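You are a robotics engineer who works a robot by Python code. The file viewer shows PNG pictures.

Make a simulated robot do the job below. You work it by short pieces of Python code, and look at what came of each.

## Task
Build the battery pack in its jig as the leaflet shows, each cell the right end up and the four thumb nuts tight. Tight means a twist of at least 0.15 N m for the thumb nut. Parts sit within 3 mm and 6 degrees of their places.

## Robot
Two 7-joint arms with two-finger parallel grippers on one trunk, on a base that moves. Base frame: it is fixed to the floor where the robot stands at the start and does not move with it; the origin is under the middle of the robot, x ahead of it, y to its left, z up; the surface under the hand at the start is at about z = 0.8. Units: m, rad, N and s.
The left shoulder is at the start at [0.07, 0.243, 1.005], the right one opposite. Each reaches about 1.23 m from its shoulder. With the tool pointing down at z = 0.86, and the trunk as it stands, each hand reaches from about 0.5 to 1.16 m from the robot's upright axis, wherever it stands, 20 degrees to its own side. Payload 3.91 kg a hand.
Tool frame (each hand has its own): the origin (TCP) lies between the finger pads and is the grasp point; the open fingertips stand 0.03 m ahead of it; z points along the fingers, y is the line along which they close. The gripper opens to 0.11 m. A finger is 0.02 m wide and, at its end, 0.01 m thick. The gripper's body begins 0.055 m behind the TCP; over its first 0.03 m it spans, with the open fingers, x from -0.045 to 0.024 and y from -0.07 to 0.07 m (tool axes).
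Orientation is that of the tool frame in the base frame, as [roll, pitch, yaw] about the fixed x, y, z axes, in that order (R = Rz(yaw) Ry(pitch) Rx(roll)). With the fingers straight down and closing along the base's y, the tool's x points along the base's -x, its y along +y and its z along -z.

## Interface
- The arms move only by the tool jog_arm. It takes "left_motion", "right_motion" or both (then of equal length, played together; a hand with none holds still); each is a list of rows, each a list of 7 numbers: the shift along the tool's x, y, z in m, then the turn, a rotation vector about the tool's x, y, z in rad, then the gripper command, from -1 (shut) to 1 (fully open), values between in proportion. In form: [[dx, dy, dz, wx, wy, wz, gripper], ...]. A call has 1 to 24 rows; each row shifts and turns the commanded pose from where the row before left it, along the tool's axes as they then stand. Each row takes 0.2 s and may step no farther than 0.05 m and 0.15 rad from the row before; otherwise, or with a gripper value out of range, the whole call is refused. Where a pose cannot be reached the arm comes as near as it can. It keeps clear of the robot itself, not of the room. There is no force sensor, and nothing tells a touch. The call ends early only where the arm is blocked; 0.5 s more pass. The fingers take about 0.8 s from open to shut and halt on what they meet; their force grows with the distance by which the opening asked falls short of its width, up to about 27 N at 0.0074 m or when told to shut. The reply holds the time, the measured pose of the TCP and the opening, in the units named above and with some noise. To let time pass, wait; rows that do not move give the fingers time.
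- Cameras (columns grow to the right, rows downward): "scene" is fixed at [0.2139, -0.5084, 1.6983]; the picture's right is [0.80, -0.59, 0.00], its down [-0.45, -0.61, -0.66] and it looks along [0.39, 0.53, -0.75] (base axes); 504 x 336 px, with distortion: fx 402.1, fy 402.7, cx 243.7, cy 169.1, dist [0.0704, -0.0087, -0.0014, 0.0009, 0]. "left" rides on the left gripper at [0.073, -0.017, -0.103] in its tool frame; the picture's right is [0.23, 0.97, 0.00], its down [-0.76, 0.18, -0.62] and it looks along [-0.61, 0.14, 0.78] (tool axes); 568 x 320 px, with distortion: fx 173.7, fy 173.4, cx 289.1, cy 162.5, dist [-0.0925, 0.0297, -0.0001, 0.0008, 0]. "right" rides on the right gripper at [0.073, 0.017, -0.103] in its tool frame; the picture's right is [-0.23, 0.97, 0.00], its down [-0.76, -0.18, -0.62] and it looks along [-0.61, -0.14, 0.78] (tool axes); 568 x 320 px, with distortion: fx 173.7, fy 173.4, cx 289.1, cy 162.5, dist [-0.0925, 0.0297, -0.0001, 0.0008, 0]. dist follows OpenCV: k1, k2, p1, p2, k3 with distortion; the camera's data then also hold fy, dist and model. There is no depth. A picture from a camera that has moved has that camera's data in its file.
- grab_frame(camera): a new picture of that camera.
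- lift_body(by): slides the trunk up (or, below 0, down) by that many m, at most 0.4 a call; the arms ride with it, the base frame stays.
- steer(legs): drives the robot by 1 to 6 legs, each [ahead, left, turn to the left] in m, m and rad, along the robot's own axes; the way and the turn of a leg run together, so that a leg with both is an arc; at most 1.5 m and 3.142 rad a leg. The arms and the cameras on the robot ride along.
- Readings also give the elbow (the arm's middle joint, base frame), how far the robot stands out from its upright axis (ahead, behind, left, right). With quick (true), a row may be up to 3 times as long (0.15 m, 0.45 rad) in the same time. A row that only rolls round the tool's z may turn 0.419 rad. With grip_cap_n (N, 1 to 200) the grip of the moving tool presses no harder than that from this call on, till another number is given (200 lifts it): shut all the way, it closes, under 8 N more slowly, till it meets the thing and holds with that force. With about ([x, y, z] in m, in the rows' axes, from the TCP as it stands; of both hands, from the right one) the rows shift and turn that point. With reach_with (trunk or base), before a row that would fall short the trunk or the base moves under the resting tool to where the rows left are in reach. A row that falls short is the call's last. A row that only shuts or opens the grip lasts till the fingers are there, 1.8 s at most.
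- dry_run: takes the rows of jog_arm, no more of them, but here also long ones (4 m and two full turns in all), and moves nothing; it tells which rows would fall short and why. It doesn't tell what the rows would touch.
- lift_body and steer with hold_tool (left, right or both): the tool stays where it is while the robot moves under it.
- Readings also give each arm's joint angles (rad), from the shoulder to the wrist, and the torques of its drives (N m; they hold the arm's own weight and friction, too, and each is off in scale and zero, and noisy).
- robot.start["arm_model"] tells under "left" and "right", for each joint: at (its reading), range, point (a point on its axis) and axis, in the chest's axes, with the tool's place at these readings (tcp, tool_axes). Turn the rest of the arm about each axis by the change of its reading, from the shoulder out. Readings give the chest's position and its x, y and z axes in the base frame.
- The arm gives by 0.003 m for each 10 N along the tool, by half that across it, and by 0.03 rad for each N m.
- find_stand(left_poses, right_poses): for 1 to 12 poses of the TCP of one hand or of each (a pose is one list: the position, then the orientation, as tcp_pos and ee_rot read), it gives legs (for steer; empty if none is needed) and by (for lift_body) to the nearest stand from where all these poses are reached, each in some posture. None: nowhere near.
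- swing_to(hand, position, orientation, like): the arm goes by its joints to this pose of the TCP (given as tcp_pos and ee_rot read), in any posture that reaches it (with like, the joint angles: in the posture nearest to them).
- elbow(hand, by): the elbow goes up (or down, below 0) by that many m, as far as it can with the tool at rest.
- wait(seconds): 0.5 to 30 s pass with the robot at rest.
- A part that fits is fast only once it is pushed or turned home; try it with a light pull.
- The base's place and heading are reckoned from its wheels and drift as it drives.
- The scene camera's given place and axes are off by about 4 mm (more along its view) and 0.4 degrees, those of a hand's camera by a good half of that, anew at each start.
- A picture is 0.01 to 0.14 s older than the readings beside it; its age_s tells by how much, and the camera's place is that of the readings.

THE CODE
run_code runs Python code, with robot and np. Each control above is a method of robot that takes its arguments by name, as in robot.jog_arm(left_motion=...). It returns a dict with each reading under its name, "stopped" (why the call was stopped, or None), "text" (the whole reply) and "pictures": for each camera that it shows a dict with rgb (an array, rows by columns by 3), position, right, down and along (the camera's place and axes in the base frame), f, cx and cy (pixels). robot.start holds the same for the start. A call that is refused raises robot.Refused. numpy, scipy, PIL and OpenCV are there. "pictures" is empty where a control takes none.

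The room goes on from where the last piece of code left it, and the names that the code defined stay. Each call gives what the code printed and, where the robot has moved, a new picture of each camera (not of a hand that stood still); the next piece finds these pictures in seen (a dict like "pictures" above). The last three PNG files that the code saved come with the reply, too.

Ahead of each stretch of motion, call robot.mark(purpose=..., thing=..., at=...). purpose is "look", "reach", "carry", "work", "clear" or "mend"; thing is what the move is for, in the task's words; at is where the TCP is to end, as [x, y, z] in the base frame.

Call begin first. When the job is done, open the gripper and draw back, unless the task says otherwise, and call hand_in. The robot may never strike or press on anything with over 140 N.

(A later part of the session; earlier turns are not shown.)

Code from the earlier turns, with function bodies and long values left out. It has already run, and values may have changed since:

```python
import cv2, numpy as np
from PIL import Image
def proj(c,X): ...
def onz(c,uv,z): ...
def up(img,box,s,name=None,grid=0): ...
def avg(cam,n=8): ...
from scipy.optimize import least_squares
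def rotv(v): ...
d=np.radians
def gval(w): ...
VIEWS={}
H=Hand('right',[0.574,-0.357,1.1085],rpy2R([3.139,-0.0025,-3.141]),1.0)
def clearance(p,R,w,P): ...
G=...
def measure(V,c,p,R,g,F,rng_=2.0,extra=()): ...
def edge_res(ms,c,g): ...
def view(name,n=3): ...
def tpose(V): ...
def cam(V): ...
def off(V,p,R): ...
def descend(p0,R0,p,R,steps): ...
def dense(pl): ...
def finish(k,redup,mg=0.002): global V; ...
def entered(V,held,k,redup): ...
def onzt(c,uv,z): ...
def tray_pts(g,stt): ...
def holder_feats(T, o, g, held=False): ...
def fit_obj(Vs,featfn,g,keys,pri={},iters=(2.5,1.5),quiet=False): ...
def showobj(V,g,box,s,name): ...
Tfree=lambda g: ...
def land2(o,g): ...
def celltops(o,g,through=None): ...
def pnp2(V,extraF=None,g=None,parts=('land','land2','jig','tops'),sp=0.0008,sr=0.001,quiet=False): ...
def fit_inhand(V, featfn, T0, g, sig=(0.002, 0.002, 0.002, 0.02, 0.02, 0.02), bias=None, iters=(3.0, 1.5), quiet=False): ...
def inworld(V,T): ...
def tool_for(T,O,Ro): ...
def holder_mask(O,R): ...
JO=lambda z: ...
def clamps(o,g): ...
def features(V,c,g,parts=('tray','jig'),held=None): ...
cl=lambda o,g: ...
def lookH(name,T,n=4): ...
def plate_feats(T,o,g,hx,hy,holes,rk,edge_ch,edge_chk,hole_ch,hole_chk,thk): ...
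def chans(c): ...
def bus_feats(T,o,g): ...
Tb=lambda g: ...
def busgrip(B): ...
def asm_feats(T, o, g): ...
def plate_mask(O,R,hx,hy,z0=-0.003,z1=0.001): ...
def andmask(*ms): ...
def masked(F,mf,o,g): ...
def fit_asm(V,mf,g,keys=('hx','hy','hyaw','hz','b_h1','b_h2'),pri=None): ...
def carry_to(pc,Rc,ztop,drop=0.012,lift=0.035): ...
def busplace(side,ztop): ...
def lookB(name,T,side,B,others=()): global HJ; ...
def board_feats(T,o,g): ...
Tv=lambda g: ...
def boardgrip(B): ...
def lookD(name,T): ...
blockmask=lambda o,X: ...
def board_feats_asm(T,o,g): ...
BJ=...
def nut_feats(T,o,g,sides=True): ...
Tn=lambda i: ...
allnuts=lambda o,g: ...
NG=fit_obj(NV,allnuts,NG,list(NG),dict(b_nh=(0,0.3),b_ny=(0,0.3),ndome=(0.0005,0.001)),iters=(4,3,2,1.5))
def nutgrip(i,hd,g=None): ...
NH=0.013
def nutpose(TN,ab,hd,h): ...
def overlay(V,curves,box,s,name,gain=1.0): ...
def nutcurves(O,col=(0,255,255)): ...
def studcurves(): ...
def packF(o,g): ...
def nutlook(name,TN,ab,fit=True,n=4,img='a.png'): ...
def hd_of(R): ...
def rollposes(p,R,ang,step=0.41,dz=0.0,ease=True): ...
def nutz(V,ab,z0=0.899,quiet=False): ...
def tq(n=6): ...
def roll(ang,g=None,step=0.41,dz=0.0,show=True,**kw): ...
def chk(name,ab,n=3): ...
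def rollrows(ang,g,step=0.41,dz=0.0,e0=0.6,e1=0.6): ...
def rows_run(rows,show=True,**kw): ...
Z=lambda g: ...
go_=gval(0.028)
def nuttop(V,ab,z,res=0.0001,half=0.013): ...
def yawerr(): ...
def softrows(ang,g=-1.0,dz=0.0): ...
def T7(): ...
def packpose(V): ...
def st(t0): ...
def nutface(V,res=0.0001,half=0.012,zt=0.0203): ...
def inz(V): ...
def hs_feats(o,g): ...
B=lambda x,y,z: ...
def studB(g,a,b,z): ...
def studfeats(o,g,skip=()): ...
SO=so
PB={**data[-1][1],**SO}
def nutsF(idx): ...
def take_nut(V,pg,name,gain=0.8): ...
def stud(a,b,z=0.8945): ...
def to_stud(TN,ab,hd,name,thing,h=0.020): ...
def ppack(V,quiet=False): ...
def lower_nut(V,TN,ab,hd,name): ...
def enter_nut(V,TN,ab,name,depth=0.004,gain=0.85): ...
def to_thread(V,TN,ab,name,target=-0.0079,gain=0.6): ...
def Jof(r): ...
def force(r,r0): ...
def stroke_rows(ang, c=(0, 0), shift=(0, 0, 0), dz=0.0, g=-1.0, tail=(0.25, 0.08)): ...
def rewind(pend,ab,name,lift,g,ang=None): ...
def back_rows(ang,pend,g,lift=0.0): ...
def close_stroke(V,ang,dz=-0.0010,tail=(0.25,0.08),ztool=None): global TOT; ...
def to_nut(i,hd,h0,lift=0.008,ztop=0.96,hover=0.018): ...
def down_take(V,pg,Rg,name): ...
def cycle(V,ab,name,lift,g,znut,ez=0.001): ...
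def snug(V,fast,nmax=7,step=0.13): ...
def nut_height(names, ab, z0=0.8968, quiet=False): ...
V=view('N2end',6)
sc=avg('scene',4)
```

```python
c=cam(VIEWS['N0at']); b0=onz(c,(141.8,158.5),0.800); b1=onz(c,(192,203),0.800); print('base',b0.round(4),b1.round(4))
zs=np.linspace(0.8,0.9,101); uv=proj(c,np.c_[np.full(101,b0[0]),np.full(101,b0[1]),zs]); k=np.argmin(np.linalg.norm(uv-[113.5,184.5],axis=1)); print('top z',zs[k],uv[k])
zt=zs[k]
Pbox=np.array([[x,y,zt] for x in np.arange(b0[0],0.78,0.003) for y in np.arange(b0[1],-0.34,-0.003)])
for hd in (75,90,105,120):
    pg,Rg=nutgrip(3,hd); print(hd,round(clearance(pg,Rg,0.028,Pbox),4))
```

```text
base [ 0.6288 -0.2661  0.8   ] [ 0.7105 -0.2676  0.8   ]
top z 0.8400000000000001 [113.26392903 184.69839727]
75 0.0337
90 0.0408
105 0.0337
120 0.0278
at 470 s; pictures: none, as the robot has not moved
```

```python
pl,pg,Rg=to_nut(3,108,hd_of(H.R),lift=0.024)
P=np.array([q for q,_ in pl]); print(len(pl)); print(np.array([np.r_[a,hd_of(b)] for a,b in pl[:6]]).round(3)); t=H.dry(pl); print(t)
assert 'every row' in t and len(pl)<=24
robot.mark(purpose='clear',thing='thumb nut 3',at=list(H.p+[0,0,0.024]))
H.grip(go_,show=False)
robot.mark(purpose='reach',thing='thumb nut 4',at=list(pg))
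H.run(pl,go_)
LEFTN=[3]
V=view('N3pre',3); pnp2(V,nutsF(LEFTN),NG,parts=('land2','clamps')); print(off(V,pg+[0,0,0.018],Rg))
up(V['rgb'],(214,100,364,220),6,'a.png')
```

```text
19
[[ 5.3700e-01  6.0000e-02  9.4400e-01 -2.8303e+01]
 [ 5.4000e-01  5.3000e-02  9.5000e-01 -2.0053e+01]
 [ 5.4600e-01  3.9000e-02  9.5400e-01 -1.1803e+01]
 [ 5.5500e-01  2.0000e-02  9.5700e-01 -3.5520e+00]
 [ 5.6500e-01 -1.0000e-03  9.5800e-01  4.6980e+00]
 [ 5.7500e-01 -2.2000e-02  9.6000e-01  1.2948e+01]]
every row is in reach
t 475.8 cmd [ 0.6645 -0.2162  0.8556] err mm [-1.7  1.9 -0.7] mrad [1. 2. 1.] w 0.0283 q [1.34, 0.75, -1.7, 1.65, -1.78, 1.3, -0.94] elb z 1.1909
pnp n 71 rms 0.91 e [ 0.53 -1.31  1.58 -0.02 -0.    3.24] sd [0.09 0.17 0.26] err [[-1.3, 0.6, 0.2], [1.2, 2.7, 4.0]]
off mm [ 2.28 -0.43 -2.17] mrad [3.2 1.7 5. ]
at 476 s; pictures: scene, right, a.png
```

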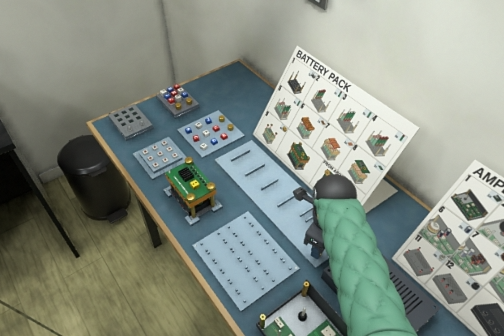

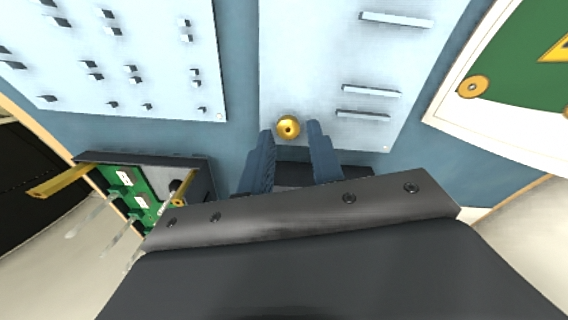

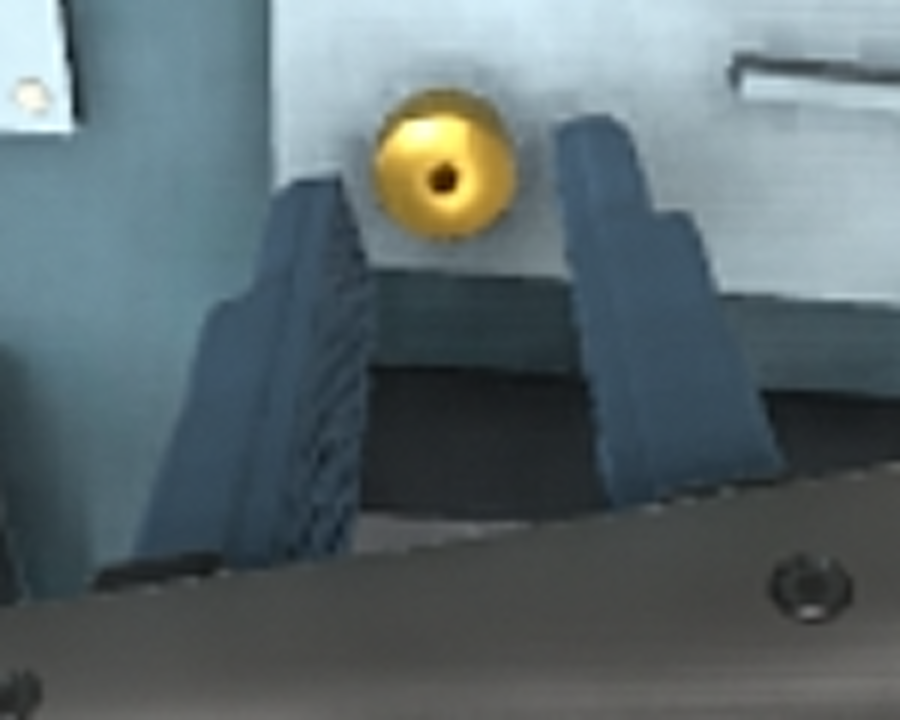

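```python
ERRN=[np.array([-0.0012,0.0011,-0.0004]),np.array([0.001,0.001,0.002])]
V,TN=down_take(V,pg,Rg,'N3')
```

```text
pnp n 66 rms 0.86 e [-0.7   0.32  1.21 -0.06  0.23  3.63] sd [0.09 0.22 0.33] err [[-2.2, 1.7, 1.3], [-1.8, -3.2, 6.0]]
off mm [-0.87  1.01  1.49] mrad [-2.4 -4.5  4. ]
t 477.7 cmd [ 0.6628 -0.2166  0.8393] err mm [-2.5 -0.4  0.4] mrad [-4. -1.  2.] w 0.0195 q [1.33, 0.75, -1.7, 1.66, -1.79, 1.29, -0.93] elb z 1.1814
inhand n 29 rms 0.48 d [-0.84 -0.18  0.04 -0.   -2.31  0.  ] [] sd [0.31 0.12 0.52 3.98 9.73 1.  ]
in hand [ 0.84 -0.18 20.83] prior z 0.02087190887824486
at 478 s; pictures: scene, right, a.png
```

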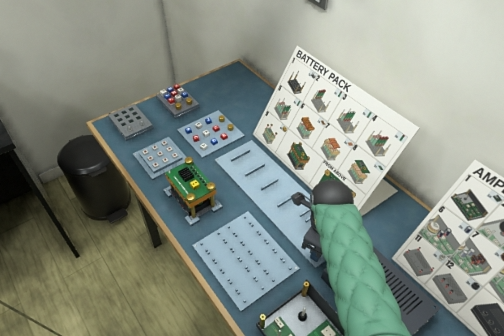

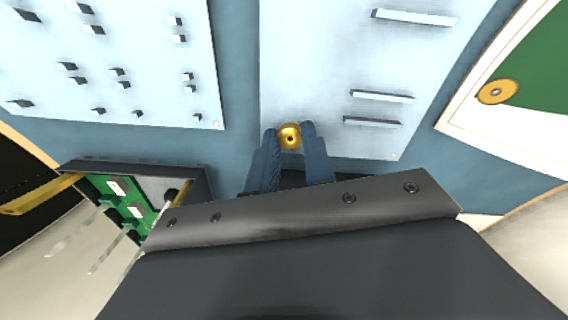

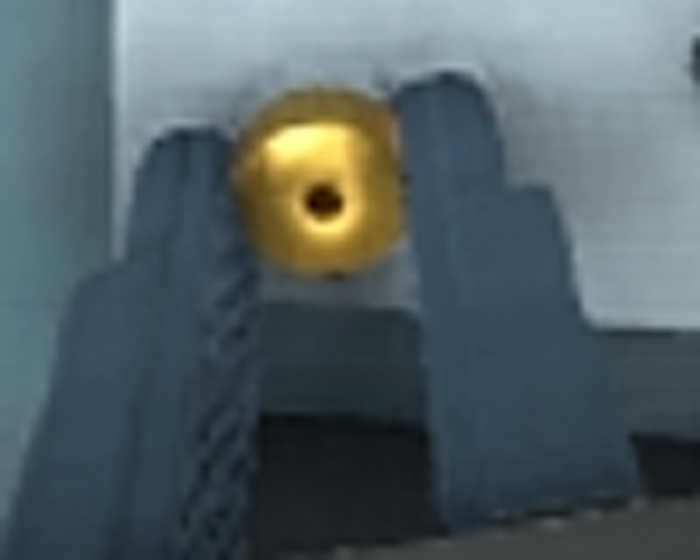

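```python
ERRS=[np.array([-0.0029,0.0010,0.0003]),np.array([-0.001,0.0,-0.001])]
ab=(-1,1); HD0=257
V,T=to_stud(TN,ab,HD0,'N3top','thumb nut 4')
```

```text
23 every row is in reach
lowest over the pack 0.948
t 483.4 cmd [0.4775 0.1715 0.948 ] err mm [-4.6  0.1 -1.9] mrad [-5. -2.  1.] w 0.0195 q [1.48, 0.22, -1.75, 1.85, -1.73, 1.41, -2.83] elb z 1.2318
pack [ 0.19 -0.68 -7.02] 28 off mm [-0.95 -0.8  -2.69] mrad [-4.1 -2.   2.2] [[-3.9, 0.2, -2.4], [-5.1, -2.0, 1.2]] [6.109, 0.0]
inhand n 22 rms 0.67 d [-0.05  0.07  0.09 -0.33 -1.13 -0.  ] [] sd [0.25 0.11 0.39 4.01 9.53 1.  ]
in hand [ 0.89 -0.11 20.75]
nut-stud [-0.98 -0.91 17.4 ]
at 483 s; pictures: scene, right, a.png
```

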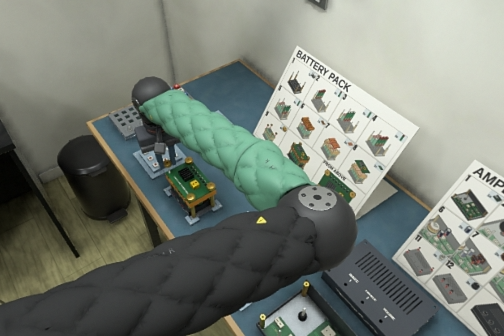

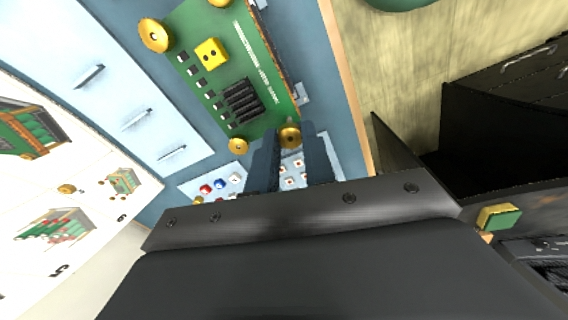

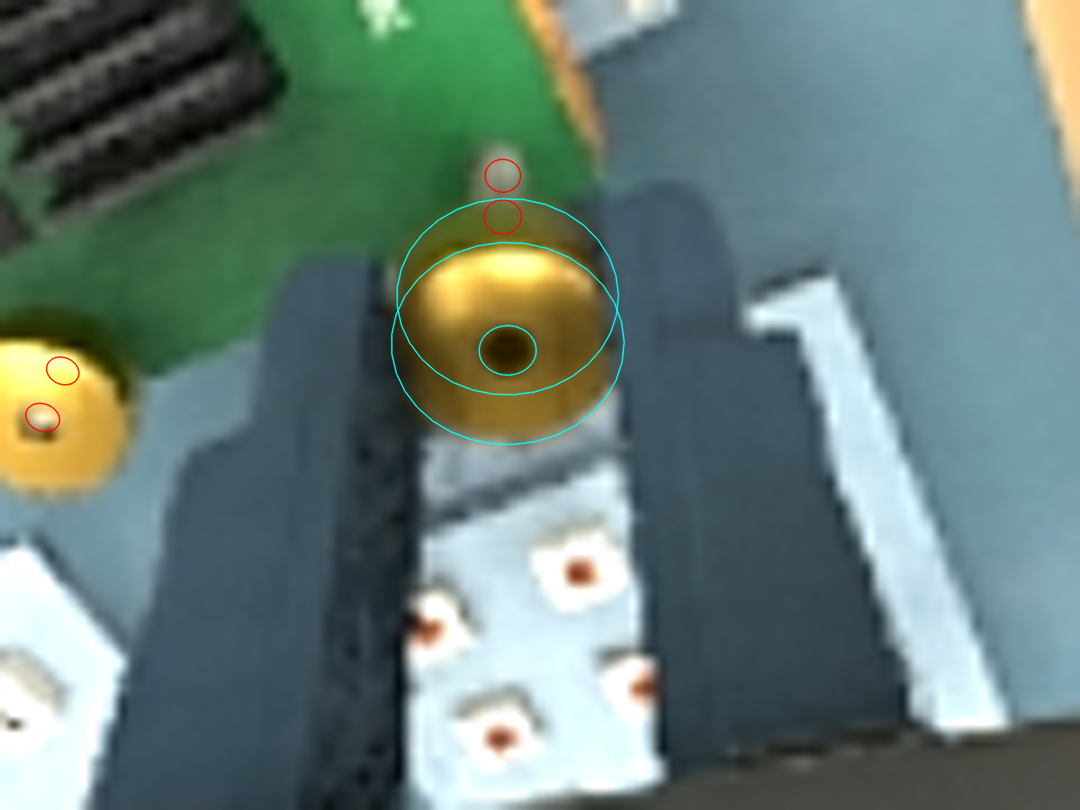

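```python
def allpackF(o,g,free=((-1,1),)):
    F=board_feats_asm(Tv,o,g)+studfeats(o,g,[k for k in ((1,1),(1,-1),(-1,1),(-1,-1)) if k not in free])
    for k in ((1,1),(1,-1),(-1,1),(-1,-1)):
        if k in free: continue
        Fn=nut_feats(lambda g,k=k:(studB(g,*k,0.8968),np.eye(3)),o,g)[1:]
        for f in Fn: f['own']=('r',)+k
        F+=Fn
    return F
g=dict(PB); g.update(NG)
g=fit_obj([V],allpackF,g,['vx','vy','vyaw'],dict(vx=(PB['vx'],0.002),vy=(PB['vy'],0.002),vyaw=(PB['vyaw'],0.02)),iters=(2.5,1.5))
old=stud(*ab); PB.update({k:g[k] for k in ('vx','vy','vyaw')}); print('stud moved',((stud(*ab)-old)*1e3).round(2))
TN=(np.array([0.00087,-0.00015,0.0208]),TN[1])
O=inworld(V,TN)[0]; print('nut-stud',((O-stud(*ab)-[0,0,NH])*1e3).round(2))
overlay(V,studcurves()+nutcurves(O),(224,100,334,175),10,'a.png',1.5)
```

```text
{'vx': 0.5041, 'vy': 0.1156, 'vyaw': -0.012} n 72 rms 0.78
stud moved [ 0.33 -0.38  0.  ]
nut-stud [-1.27 -0.52 17.35]
at 483 s; pictures: a.png
```

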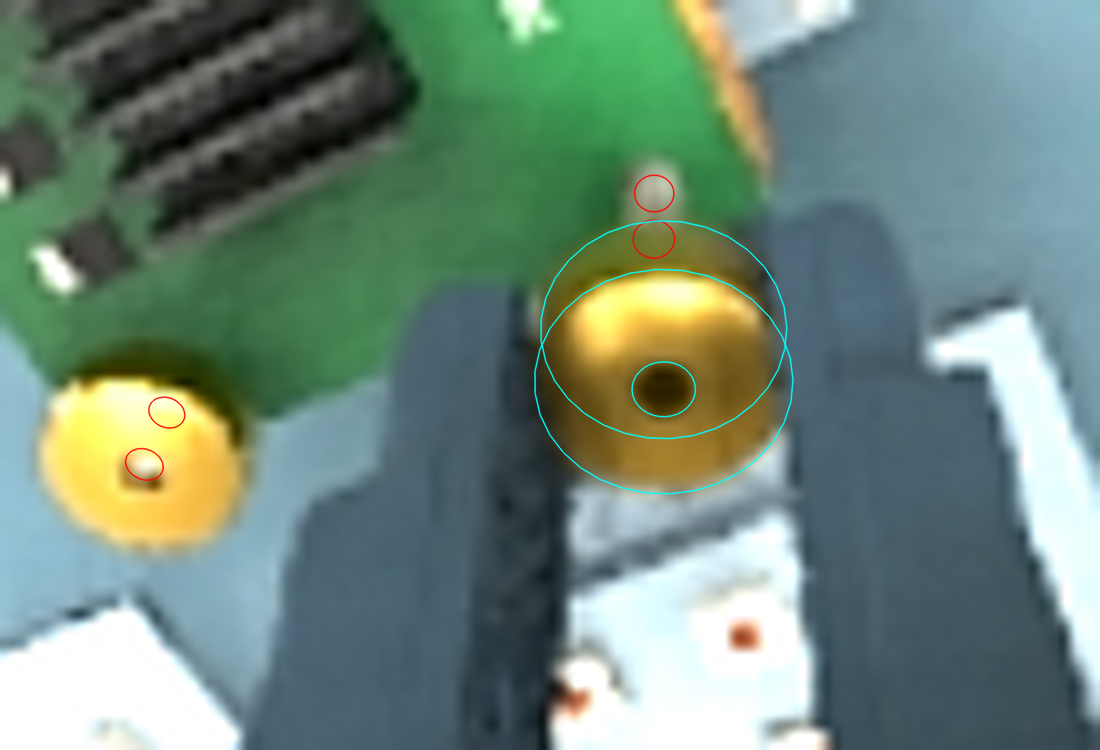

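```python
ERRS=[np.array([-0.0032,0.0008,-0.0024]),np.array([-0.002,-0.001,0.0])]
HD0=259
V=lower_nut(V,TN,ab,HD0,'N3hov'); print(H.r["right joints allow a turn about the tool's z of"])
```

```text
t 484.3 cmd [0.4786 0.1717 0.9327] err mm [-3.4  0.9 -2.8] mrad [-0. -1. -2.] w 0.0195 q [1.46, 0.22, -1.76, 1.84, -1.74, 1.39, -2.87] elb z 1.2229
pnp n 173 rms 0.54 e [-0.73 -0.07  0.15  0.4  -0.83  0.42] sd [0.1  0.21 0.15] err [[-4.5, 0.6, -2.4], [-1.8, -2.2, -0.8]]
inhand [ 0.87 -0.15 20.8 ] nut bottom - stud tip [-0.84  0.26  1.99] tq [45.95, -1.02, 19.22, 1.82, 0.09, 0.16, 0.0]
[6.109, 0.0]
at 484 s; pictures: scene, right, a.png
```

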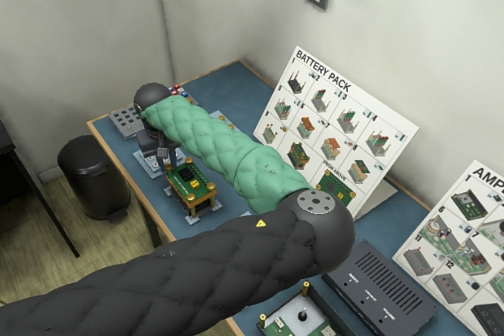

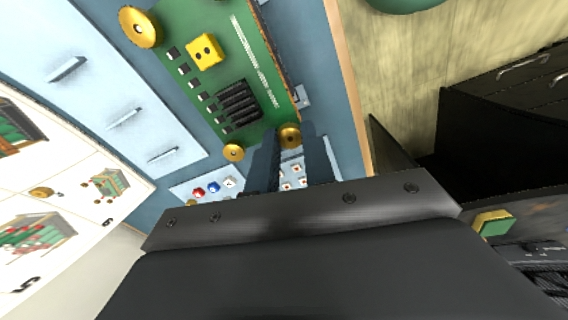

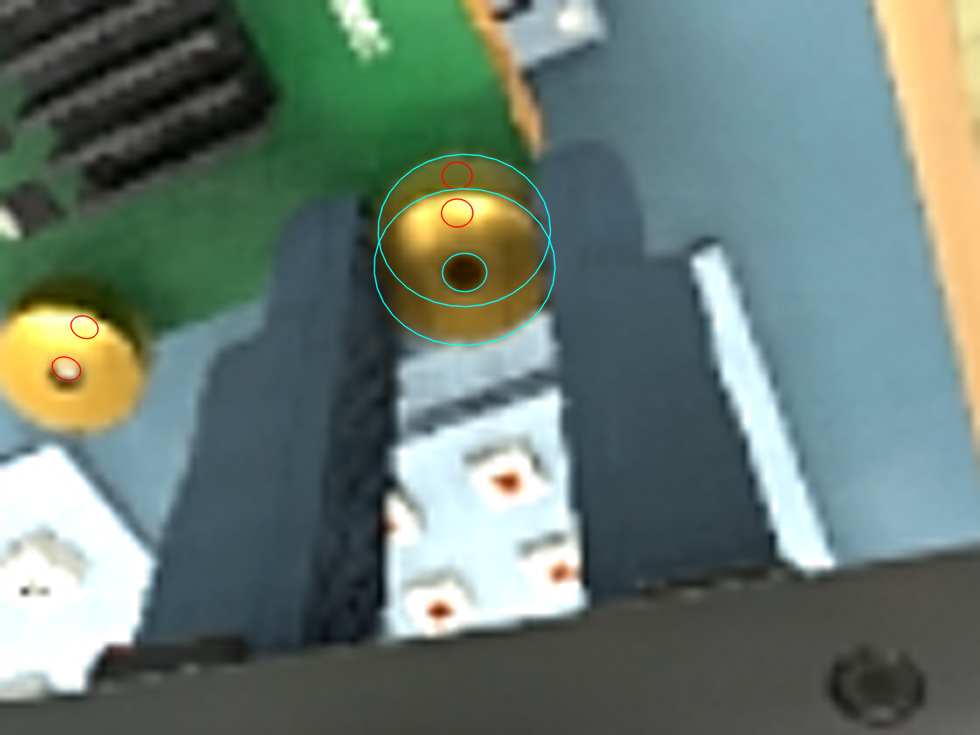

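```python
Vh=V
V,T=enter_nut(V,TN,ab,'N3in',gain=0.8)
F=force(V['r'],Vh['r']); o=inworld(V,TN)[0]-stud(*ab)-[0,0,NH]; print('force',F.round(1),(o*1e3).round(2),inz(V))
if o[2]<-0.0025 and F[2]<3 and abs(inz(V)[2]-inz(Vh)[2])<0.6:
    dz=-0.0080-o[2]; a=H.p+[0.0001*F[0],0.0001*F[1],dz/3]
    H.run([(a,H.R)]+descend(a,H.R,a+[0,0,2*dz/3],H.R,[1,1]))
    V,T=nutlook('N3in2',TN,ab,fit=False); F=force(V['r'],Vh['r']); print('force',F.round(1),inz(V)); nutz(V,ab,0.9)
```

```text
t 485.5 cmd [0.4792 0.1715 0.9267] err mm [-3.6 -0.2 -0.5] mrad [-2. -1. -2.] w 0.0195 q [1.46, 0.22, -1.77, 1.83, -1.75, 1.38, -2.87] elb z 1.2213
pnp n 173 rms 0.43 e [-0.5   0.9   0.21  0.29 -0.89  0.18] sd [0.09 0.21 0.14] err [[-4.2, 0.1, -0.7], [-1.9, -1.9, -1.3]]
inhand [ 1.21 -0.05 20.18] nut bottom - stud tip [-0.04 -0.73 -1.68] tq [45.74, -0.99, 19.14, 1.04, -0.16, -0.02, -0.06]
force [-1.2 -0.9  1.2] [ 0.13 -0.42 -2.3 ] [ 0.3  -0.51 21.55]
at 486 s; pictures: scene, right, a.png
```

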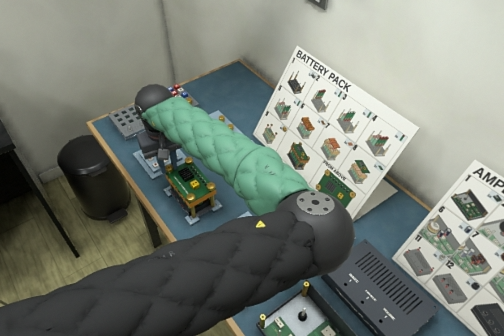

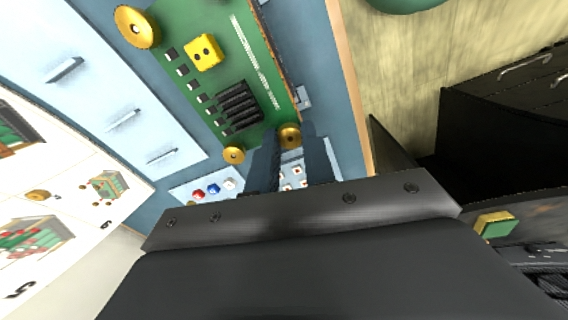

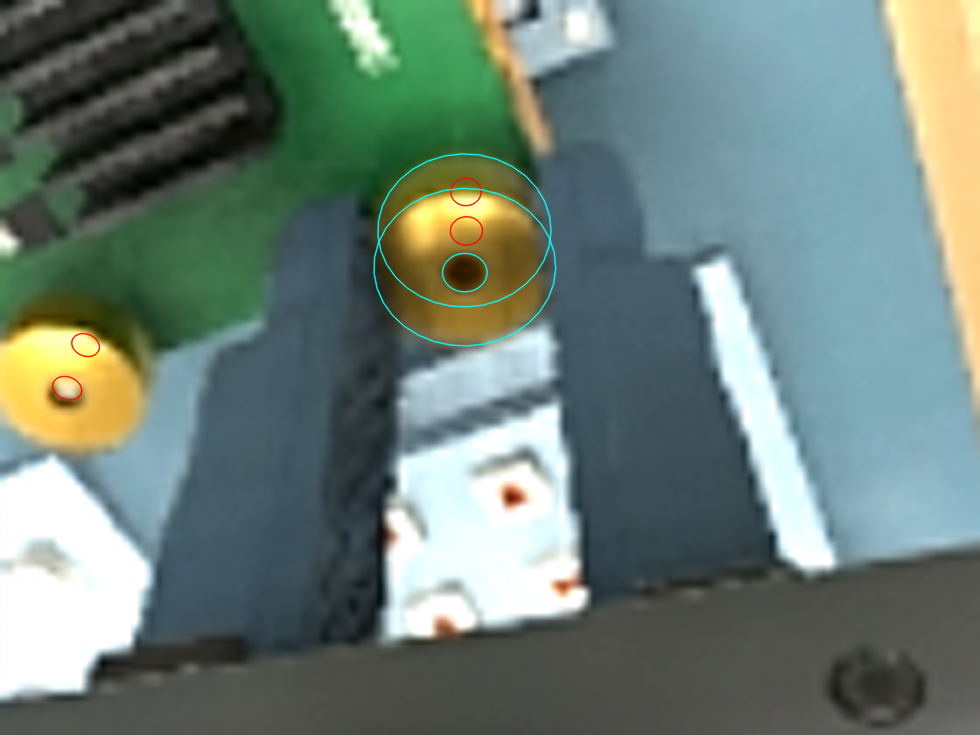

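```python
dz=-0.0078-o[2]; a=H.p+[-0.0001,0.0,dz/3]
H.run([(a,H.R)]+descend(a,H.R,a+[0,0,2*dz/3],H.R,[1,1]))
V,T=nutlook('N3in2',TN,ab,fit=False); F=force(V['r'],Vh['r']); print('force',F.round(1),inz(V)); nutz(V,ab,0.9)
```

```text
t 486.4 cmd [0.4791 0.1715 0.9212] err mm [-3.3  0.4 -0.4] mrad [-3.  1. -3.] w 0.0195 q [1.45, 0.22, -1.77, 1.83, -1.75, 1.38, -2.88] elb z 1.2181
pnp n 169 rms 0.44 e [-1.26  0.58  0.09  0.18 -1.23  0.61] sd [0.1  0.2  0.14] err [[-4.6, 0.3, -0.3], [-2.4, 0.1, -1.6]]
inhand [ 0.87 -0.15 20.8 ] nut bottom - stud tip [-0.42 -0.23 -7.42] tq [46.08, 1.65, 18.19, -1.27, -1.11, 0.4, -0.01]
force [-5.5  0.6  3.2] [ 0.3  -0.34 21.46]
nut top z 0.8996 lateral -0.32 mm n 19 tcp z 0.9209
at 486 s; pictures: scene, right, a.png
```

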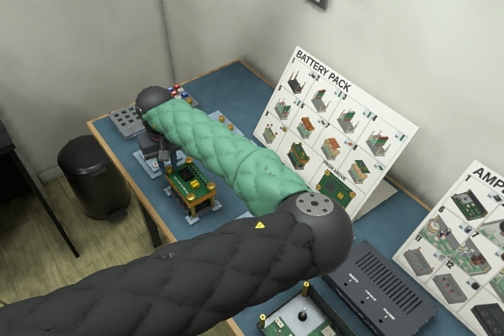

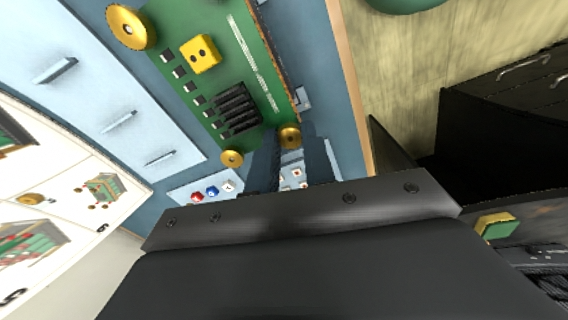

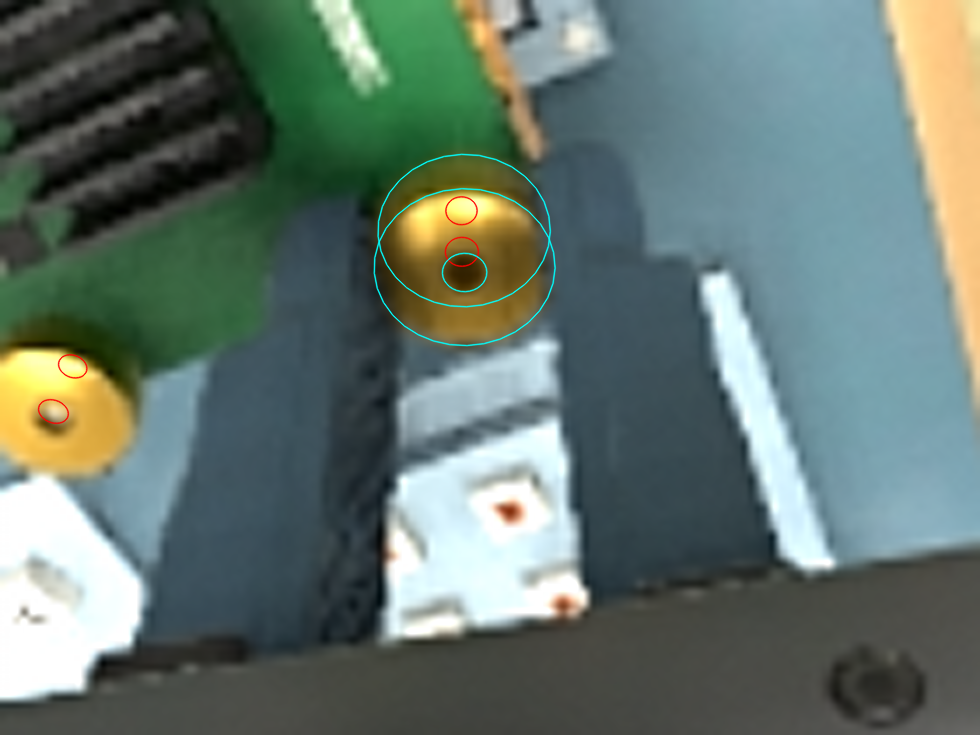

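```python
def back_rows(ang,pend,g,lift=0.0):
    tail=[0.25,0.06,0.0] if lift else [0.25]; head=[0.06,0.25] if lift else [0.25]
    rest=ang-sum(tail)-sum(head); n=int(np.ceil(rest/0.415)); A=[-a for a in head+[rest/n]*n+tail]; n=len(A)
    base=[H.p+(pend-H.p)*min(1,(k+1)/(n-2 if lift else n)) for k in range(n)]
    if lift:
        hz=np.ones(n); hz[-2:]=[0.55,0]; base=[b+[0,0,lift*h] for b,h in zip(base,hz)]
    rows=[]; p=H.p.copy(); R=H.R.copy()
    for a,b in zip(A,base):
        rows.append([*map(float,R.T@(b-p)),0,0,float(a),float(g)]); p=b; R=R@rotv([0,0,a])
    return rows
robot.mark(purpose='work',thing='thumb nut 4',at=list(stud(*ab,0.918)))
ANG=5.8; TOT=0; p0=H.p.copy(); gl=gval(0.029)
t0=H.r['time_s']; rows_run(stroke_rows(ANG,(0.0008,-0.00015),(-0.0007,0,0),-0.0007),show=False); st(t0); TOT+=ANG
W=chk('N3s1',ab); print(inz(W),H.r['right_elbow'])
s_=stud(*ab)
V=rewind([s_[0]-0.0004+0.0040,s_[1]-0.0001-0.0004,0.8993+0.0212+0.0012],ab,'N3b1',0.0115,gl)
overlay(V,studcurves()+nutcurves(np.r_[stud(*ab)[:2],V['nz']]),(204,80,364,200),6,'a.png',1.3)
```

```text
dt 3.6 hd -73.4 T7 -0.30 yaw 5.8 w 0.0197 z 0.9199 [44.21, -2.76, 18.61, 6.41, -0.78, 0.48, -0.3] 2.772
pnp n 168 rms 0.63 e [-0.94  0.23  0.07 -0.73  0.7   0.18] sd [0.09 0.24 0.13] err [[-3.8, -0.2, -0.2], [-3.2, 3.7, -5.8]]
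nut top z 0.8984 lateral -0.30 mm n 22 tcp z 0.9203
hd -73 tcp-stud [-0.6 -0. ] tq [44.21, -2.76, 18.61, 6.41, -0.78, 0.48, -0.3] [0.349, -5.934]
[ 0.3  -0.54 21.48] [0.3905, -0.3137, 1.0053]
dt 4.6 hd -101.0 T7 0.00 yaw -1.4 w 0.0286 z 0.9226 [45.61, -0.97, 19.09, 2.08, 0.09, 0.08, 0.0] -2.876
nut top z 0.8986 lateral -0.30 mm n 32 tcp z 0.9225
nut in tool [-0.54  0.62 23.41] tcp-stud [ 0.2 -0.8] err [-3.4 -0.3  0.8] [6.109, 0.0]
at 495 s; pictures: scene, right, a.png
```

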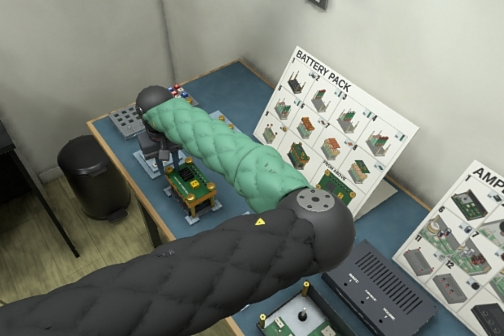

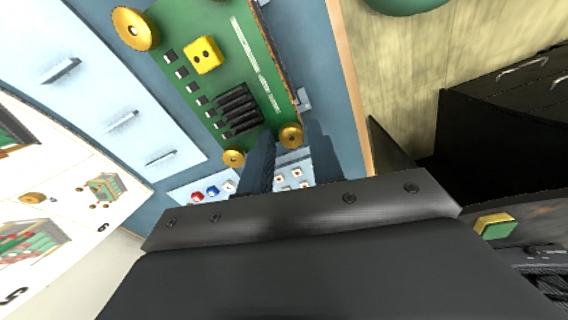

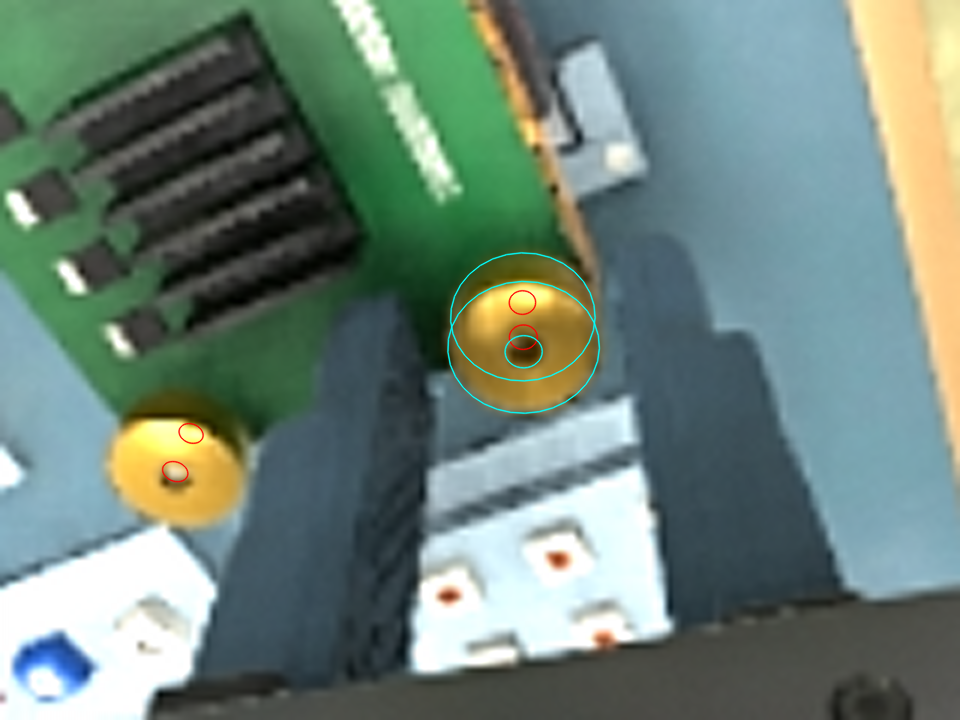

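```python
def close_stroke(V,ang,dz=-0.0010,tail=(0.25,0.08),ztool=0.0212):
    global TOT
    c=V['c']; e=c[2]-ztool; s=np.array([0.5*c[0],0.5*(c[1]+0.00015),0.8*e if abs(e)>0.0009 else 0.])
    rows=[[float(s[0]),float(s[1]),float(s[2]),0,0,0,-1.0 if s[2]==0 else H.g]]+Z(-1)
    t0=H.r['time_s']; rows_run(rows+stroke_rows(ang,(0.5*c[0],-0.00015),(0,0,0),dz,tail=tail),show=False); st(t0); TOT+=ang
    return s
def cycle(V,ab,name,lift,g):
    p0=H.p.copy(); R0=H.R.copy(); s=close_stroke(V,ANG,-0.0010)
    print('  turns %.2f'%(TOT/2/np.pi),'elbow',H.r['right_elbow'])
    assert H.r['right_elbow'][2]>0.97
    pend=p0+R0@s; pend[2]-=0.0006
    W=rewind(pend,ab,name+'b',lift,g)
    assert abs(W['nz']-(V['nz']-0.00065))<0.0006,'height'
    return W
for k in (2,3,4):
    V=cycle(V,ab,'N3c%d'%k,0.012+0.0004*(k-2),gl)
overlay(V,[],(204,80,364,200),6,'a.png',1.3)
```

```text
dt 4.1 hd -73.4 T7 -0.10 yaw 3.8 w 0.0197 z 0.9193 [41.14, -6.45, 16.43, 5.77, -0.42, -1.1, -0.1] 2.784
  turns 1.85 elbow [0.3956, -0.3192, 1.0183]
dt 4.4 hd -101.0 T7 -0.01 yaw -2.4 w 0.0287 z 0.9184 [46.07, 0.14, 19.15, 1.95, 0.08, 0.13, -0.01] -2.871
nut top z 0.8987 lateral -0.06 mm n 27 tcp z 0.9185
nut in tool [ 0.54  1.06 19.94] tcp-stud [1.1 0.4] err [-2.1  0.5 -0.8] [6.109, 0.0]
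Traceback (most recent call last):
  File "code191", line 16, in <module>
    V=cycle(V,ab,'N3c%d'%k,0.012+0.0004*(k-2),gl)
  File "code191", line 13, in cycle
    assert abs(W['nz']-(V['nz']-0.00065))<0.0006,'height'
           ^^^^^^^^^^^^^^^^^^^^^^^^^^^^^^^^^^^^^
AssertionError: height
at 503 s; pictures: scene, right
```

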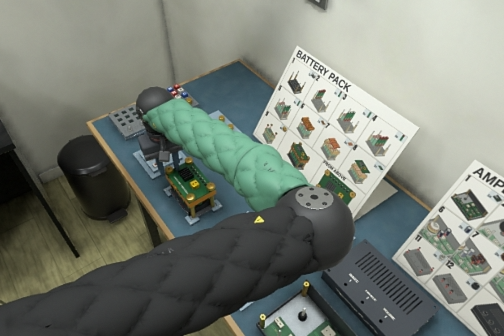

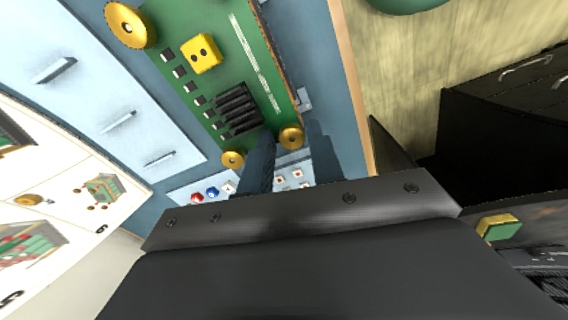

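```python
V=VIEWS['N3c2b']
def refit_pack(V,free=((-1,1),),quiet=True):
    V['maskfn']=blockmask; pnp2(V,parts=('land','land2','clamps'),quiet=True)
    g=dict(PB); g.update(NG)
    def ff(o,g):
        F=board_feats_asm(Tv,o,g)
        for k in ((1,1),(1,-1),(-1,1),(-1,-1)):
            if k in free: continue
            Fn=nut_feats(lambda g,k=k:(studB(g,*k,0.8968),np.eye(3)),o,g)[1:]
            for f in Fn: f['own']=('r',)+k
            F+=Fn
        return F
    g=fit_obj([V],ff,g,['vx','vy','vyaw'],dict(vx=(PB['vx'],0.002),vy=(PB['vy'],0.002),vyaw=(PB['vyaw'],0.02)),iters=(2.5,1.5),quiet=quiet)
    return {k:g[k] for k in ('vx','vy','vyaw')}
PB0=dict(PB)
for nm in ('N3in2','N3b1','N3c2b'):
    W=VIEWS[nm]; PB.update(PB0); u=refit_pack(W); PB.update(u); print(nm,[round((u[k]-PB0[k])*1e3,2) for k in u],end=' '); nutz(W,ab,0.899)
a=up(VIEWS['N3b1']['rgb']*1.3,(270,115,312,155),12); b=up(V['rgb']*1.3,(270,115,312,155),12); Image.fromarray(np.hstack([a,b])).save('a.png')
```

```text
N3in2 [0.09, 0.58, -2.62] nut top z 0.8986 lateral -0.03 mm n 19 tcp z 0.9209
N3b1 [-0.03, 0.5, -1.8] nut top z 0.8979 lateral -0.05 mm n 32 tcp z 0.9225
N3c2b [-0.31, 0.19, -3.44] nut top z 0.8982 lateral 0.07 mm n 27 tcp z 0.9184
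at 503 s; pictures: a.png
```

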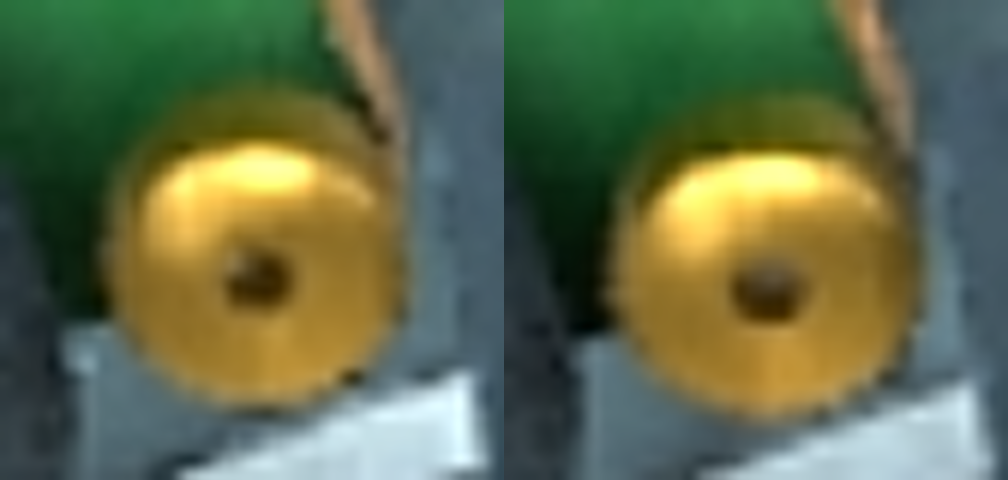

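```python
def outz(W,ab):
    s=stud(*ab); c=cam(W); p,R=tpose(W); gg={**G,**NG}; l=np.cross([0,0,1.],c['position']-s); l/=np.linalg.norm(l)
    Tz=lambda g:(np.array([s[0]+g['qx'],s[1]+g['qy'],g['qz']]),np.eye(3)); upd=lambda z:{**gg,'qx':z[1]*l[0],'qy':z[1]*l[1],'qz':z[0]}; z=np.array([0.898,0.])
    for rg in (3.0,1.5):
        F=nut_feats(Tz,c['position'],upd(z))[1:]
        for f in F: f['own']=('r',)+tuple(ab)
        ms=measure(W,c,p,R,upd(z),F,rg); z=least_squares(lambda z:np.r_[edge_res(ms,c,upd(z)),z[1]/0.0007],z,x_scale=1e-3,loss='soft_l1').x
    return round(float(z[0]),4)
for nm in ('N3in2','N3b1','N3c2b'):
    W=VIEWS[nm]; PB.update(refit_pack(W)); print(nm,outz(W,ab))
def cycle(V,ab,name,lift,g):
    p0=H.p.copy(); R0=H.R.copy(); s=close_stroke(V,ANG,-0.0010)
    print('  turns %.2f'%(TOT/2/np.pi),'elbow',H.r['right_elbow'])
    assert H.r['right_elbow'][2]>0.97
    pend=p0+R0@s; pend[2]-=0.0006
    W=rewind(pend,ab,name+'b',lift,g); PB.update(refit_pack(W)); print('  outline z',outz(W,ab))
    return W
for k in (3,4):
    V=cycle(V,ab,'N3c%d'%k,0.0125,gl)
Image.fromarray(np.hstack([up(VIEWS[n]['rgb']*1.3,(272,117,310,155),8) for n in ('N3b1','N3c2b','N3c3b','N3c4b')])).save('a.png')
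```

```text
N3in2 0.8989
N3b1 0.8982
N3c2b 0.8975
dt 4.1 hd -73.4 T7 -0.28 yaw 2.8 w 0.0208 z 0.9174 [42.25, -3.2, 17.12, 6.11, -0.46, 0.28, -0.28] 2.768
  turns 2.77 elbow [0.391, -0.3147, 1.0092]
dt 4.6 hd -101.0 T7 -0.01 yaw -4.4 w 0.0290 z 0.9174 [45.98, -0.21, 19.32, 2.07, 0.1, 0.15, -0.01] -2.876
nut top z 0.8964 lateral -0.06 mm n 21 tcp z 0.9184
nut in tool [-1.4  -0.57 21.98] tcp-stud [-0.8 -1.3] err [-3.5 -0.2 -1.3] [6.109, 0.0]
  outline z 0.8966
dt 4.4 hd -73.4 T7 -0.44 yaw -6.2 w 0.0197 z 0.9175 [42.54, -4.9, 17.26, 6.67, -0.34, -0.63, -0.44] 2.77
  turns 3.69 elbow [0.3969, -0.318, 1.0138]
dt 4.6 hd -101.0 T7 0.01 yaw -1.4 w 0.0286 z 0.9171 [45.86, -0.08, 19.15, 2.01, 0.08, 0.16, 0.01] -2.873
nut top z 0.8968 lateral -0.18 mm n 22 tcp z 0.9171
nut in tool [ 8.000e-02 -2.000e-02  2.044e+01] tcp-stud [-0.1  0.3] err [-3.   0.7 -2. ] [6.109, 0.0]
  outline z 0.8962
at 521 s; pictures: scene, a.png
```

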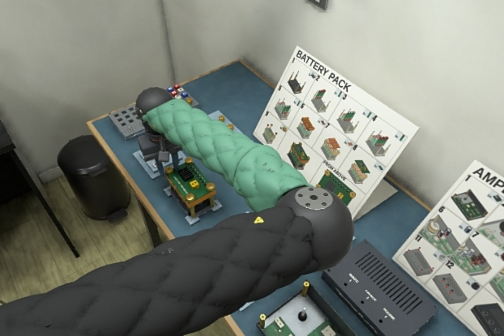

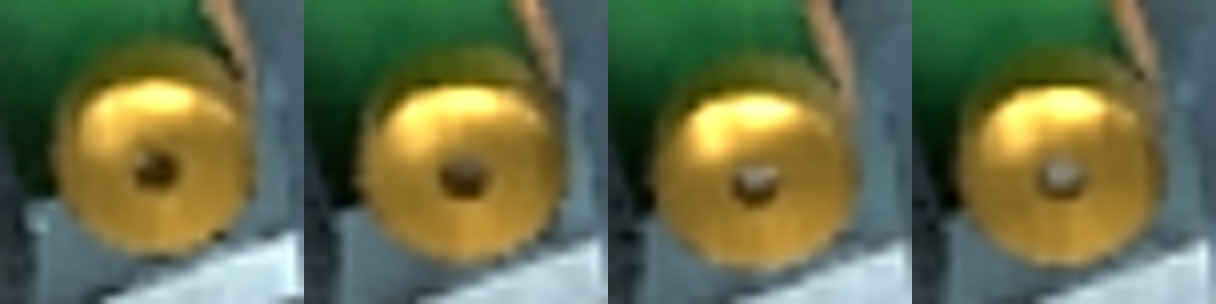

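```python
p0=H.p.copy(); R0=H.R.copy()
s=close_stroke(V,ANG,-0.0010,(0.22,0.09,0.03),0.0213)
print('turns %.2f'%(TOT/2/np.pi),H.r['right_elbow'])
pend=p0+R0@s; pend[2]-=0.0002
V=rewind(pend,ab,'N3b5',0.0125,gl,d(180))
up(V['rgb']*1.1,(204,80,364,200),6,'a.png')
```

```text
dt 4.7 hd -73.4 T7 0.20 yaw -8.2 w 0.0199 z 0.9157 [39.97, -2.78, 16.05, 6.1, -0.55, 0.2, 0.2] 2.751
turns 4.62 [0.3877, -0.3117, 1.0011]
dt 3.3 hd 106.6 T7 -0.02 yaw 0.4 w 0.0287 z 0.9171 [44.26, -1.92, 18.62, 3.48, 0.09, 0.05, -0.02] -0.243
nut top z 0.8981 lateral 0.25 mm n 26 tcp z 0.9163
nut in tool [ 0.98 -1.09 18.63] tcp-stud [ 1.  -1.1] err [-1.9 -0.2 -2.6] [3.491, -2.793]
at 529 s; pictures: scene, right, a.png
```

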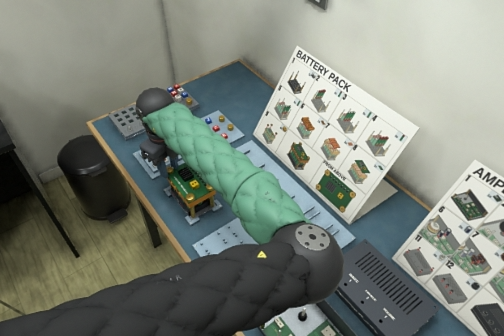

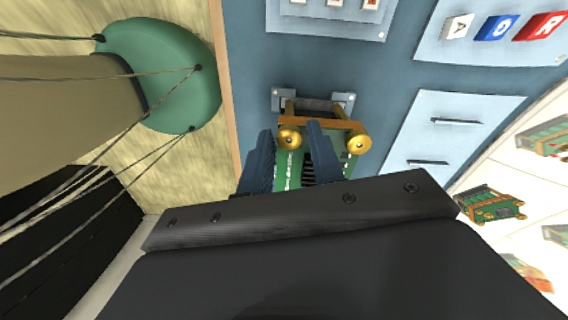

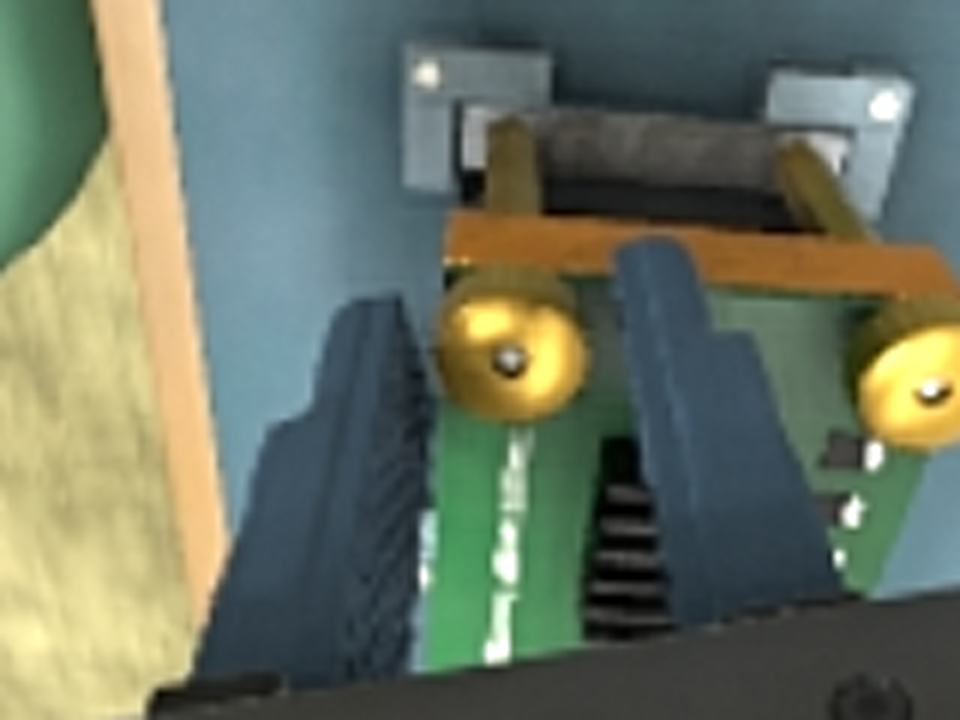

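```python
def snug(V,fast,nmax=7,step=0.13,up_=0.0):
    c=V['c']; t0=H.r['time_s']
    rows_run([[float(0.5*c[0]),float(0.5*c[1]),-up_,0,0,0,H.g if up_ else -1.0]]+Z(-1),show=False); st(t0)
    t0=H.r['time_s']; rows_run(stroke_rows(fast,(0,0),(0,0,0),-0.0005,tail=(0.2,0.08,0.03)),show=False); st(t0)
    ws=[H.r['right_grip_width']]
    for k in range(nmax):
        t0=H.r['time_s']; rows_run([[0,0,0,0,0,step-0.025,-1.0],[0,0,0,0,0,0.025,-1.0]],show=False); st(t0)
        ws.append(H.r['right_grip_width'])
        if ws[-1]>=0.0204 and min(ws)<=0.0200: print('climbed a ridge'); break
snug(V,d(122),up_=0.0014)
print(H.r['right_elbow'])
```

```text
dt 0.7 hd 106.6 T7 0.03 yaw -1.6 w 0.0198 z 0.9167 [47.17, -2.46, 20.78, 2.68, -0.24, -0.17, 0.03] -0.243
dt 1.9 hd -15.4 T7 -0.06 yaw -12.9 w 0.0197 z 0.9182 [42.43, -4.48, 17.85, 5.84, 0.12, -0.27, -0.06] 1.813
dt 0.6 hd -22.8 T7 0.09 yaw -12.9 w 0.0197 z 0.9181 [42.12, -4.48, 17.79, 6.18, 0.19, -0.53, 0.09] 1.937
dt 0.6 hd -30.2 T7 -0.08 yaw -9.9 w 0.0206 z 0.9183 [41.22, -4.38, 16.56, 5.96, 0.42, -0.11, -0.08] 2.065
climbed a ridge
[0.4163, -0.3258, 1.0593]
at 533 s; pictures: scene, right
```

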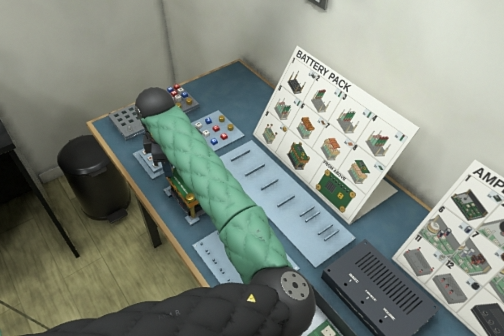

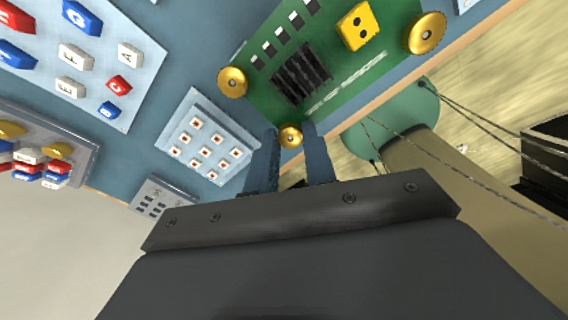

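```python
for k in range(2):
    t0=H.r['time_s']; H.r=robot.wait(seconds=0.5); st(t0)
V=view('N3end',8); PB.update(refit_pack(V,free=(),quiet=False))
for k in ((-1,-1),(1,1),(1,-1),(-1,1)):
    try: print(k,outz(V,k))
    except Exception as e: print(k,'not seen')
up(V['rgb']*1.1,(200,0,460,165),4.4,'a.png')
```

```text
dt 0.5 hd -30.2 T7 0.11 yaw -3.9 w 0.0206 z 0.9183 [40.52, -3.89, 16.28, 5.98, 0.14, -0.21, 0.11] 2.068
dt 0.5 hd -30.2 T7 -0.02 yaw -5.9 w 0.0205 z 0.9183 [41.48, -2.86, 16.78, 5.27, -0.3, -0.14, -0.02] 2.066
{'vx': 0.5029, 'vy': 0.1156, 'vyaw': -0.0185} n 77 rms 0.60
(-1, -1) 0.8967
(1, 1) 0.8967
(1, -1) 0.898
(-1, 1) 0.8963
at 534 s; pictures: scene, a.png
```

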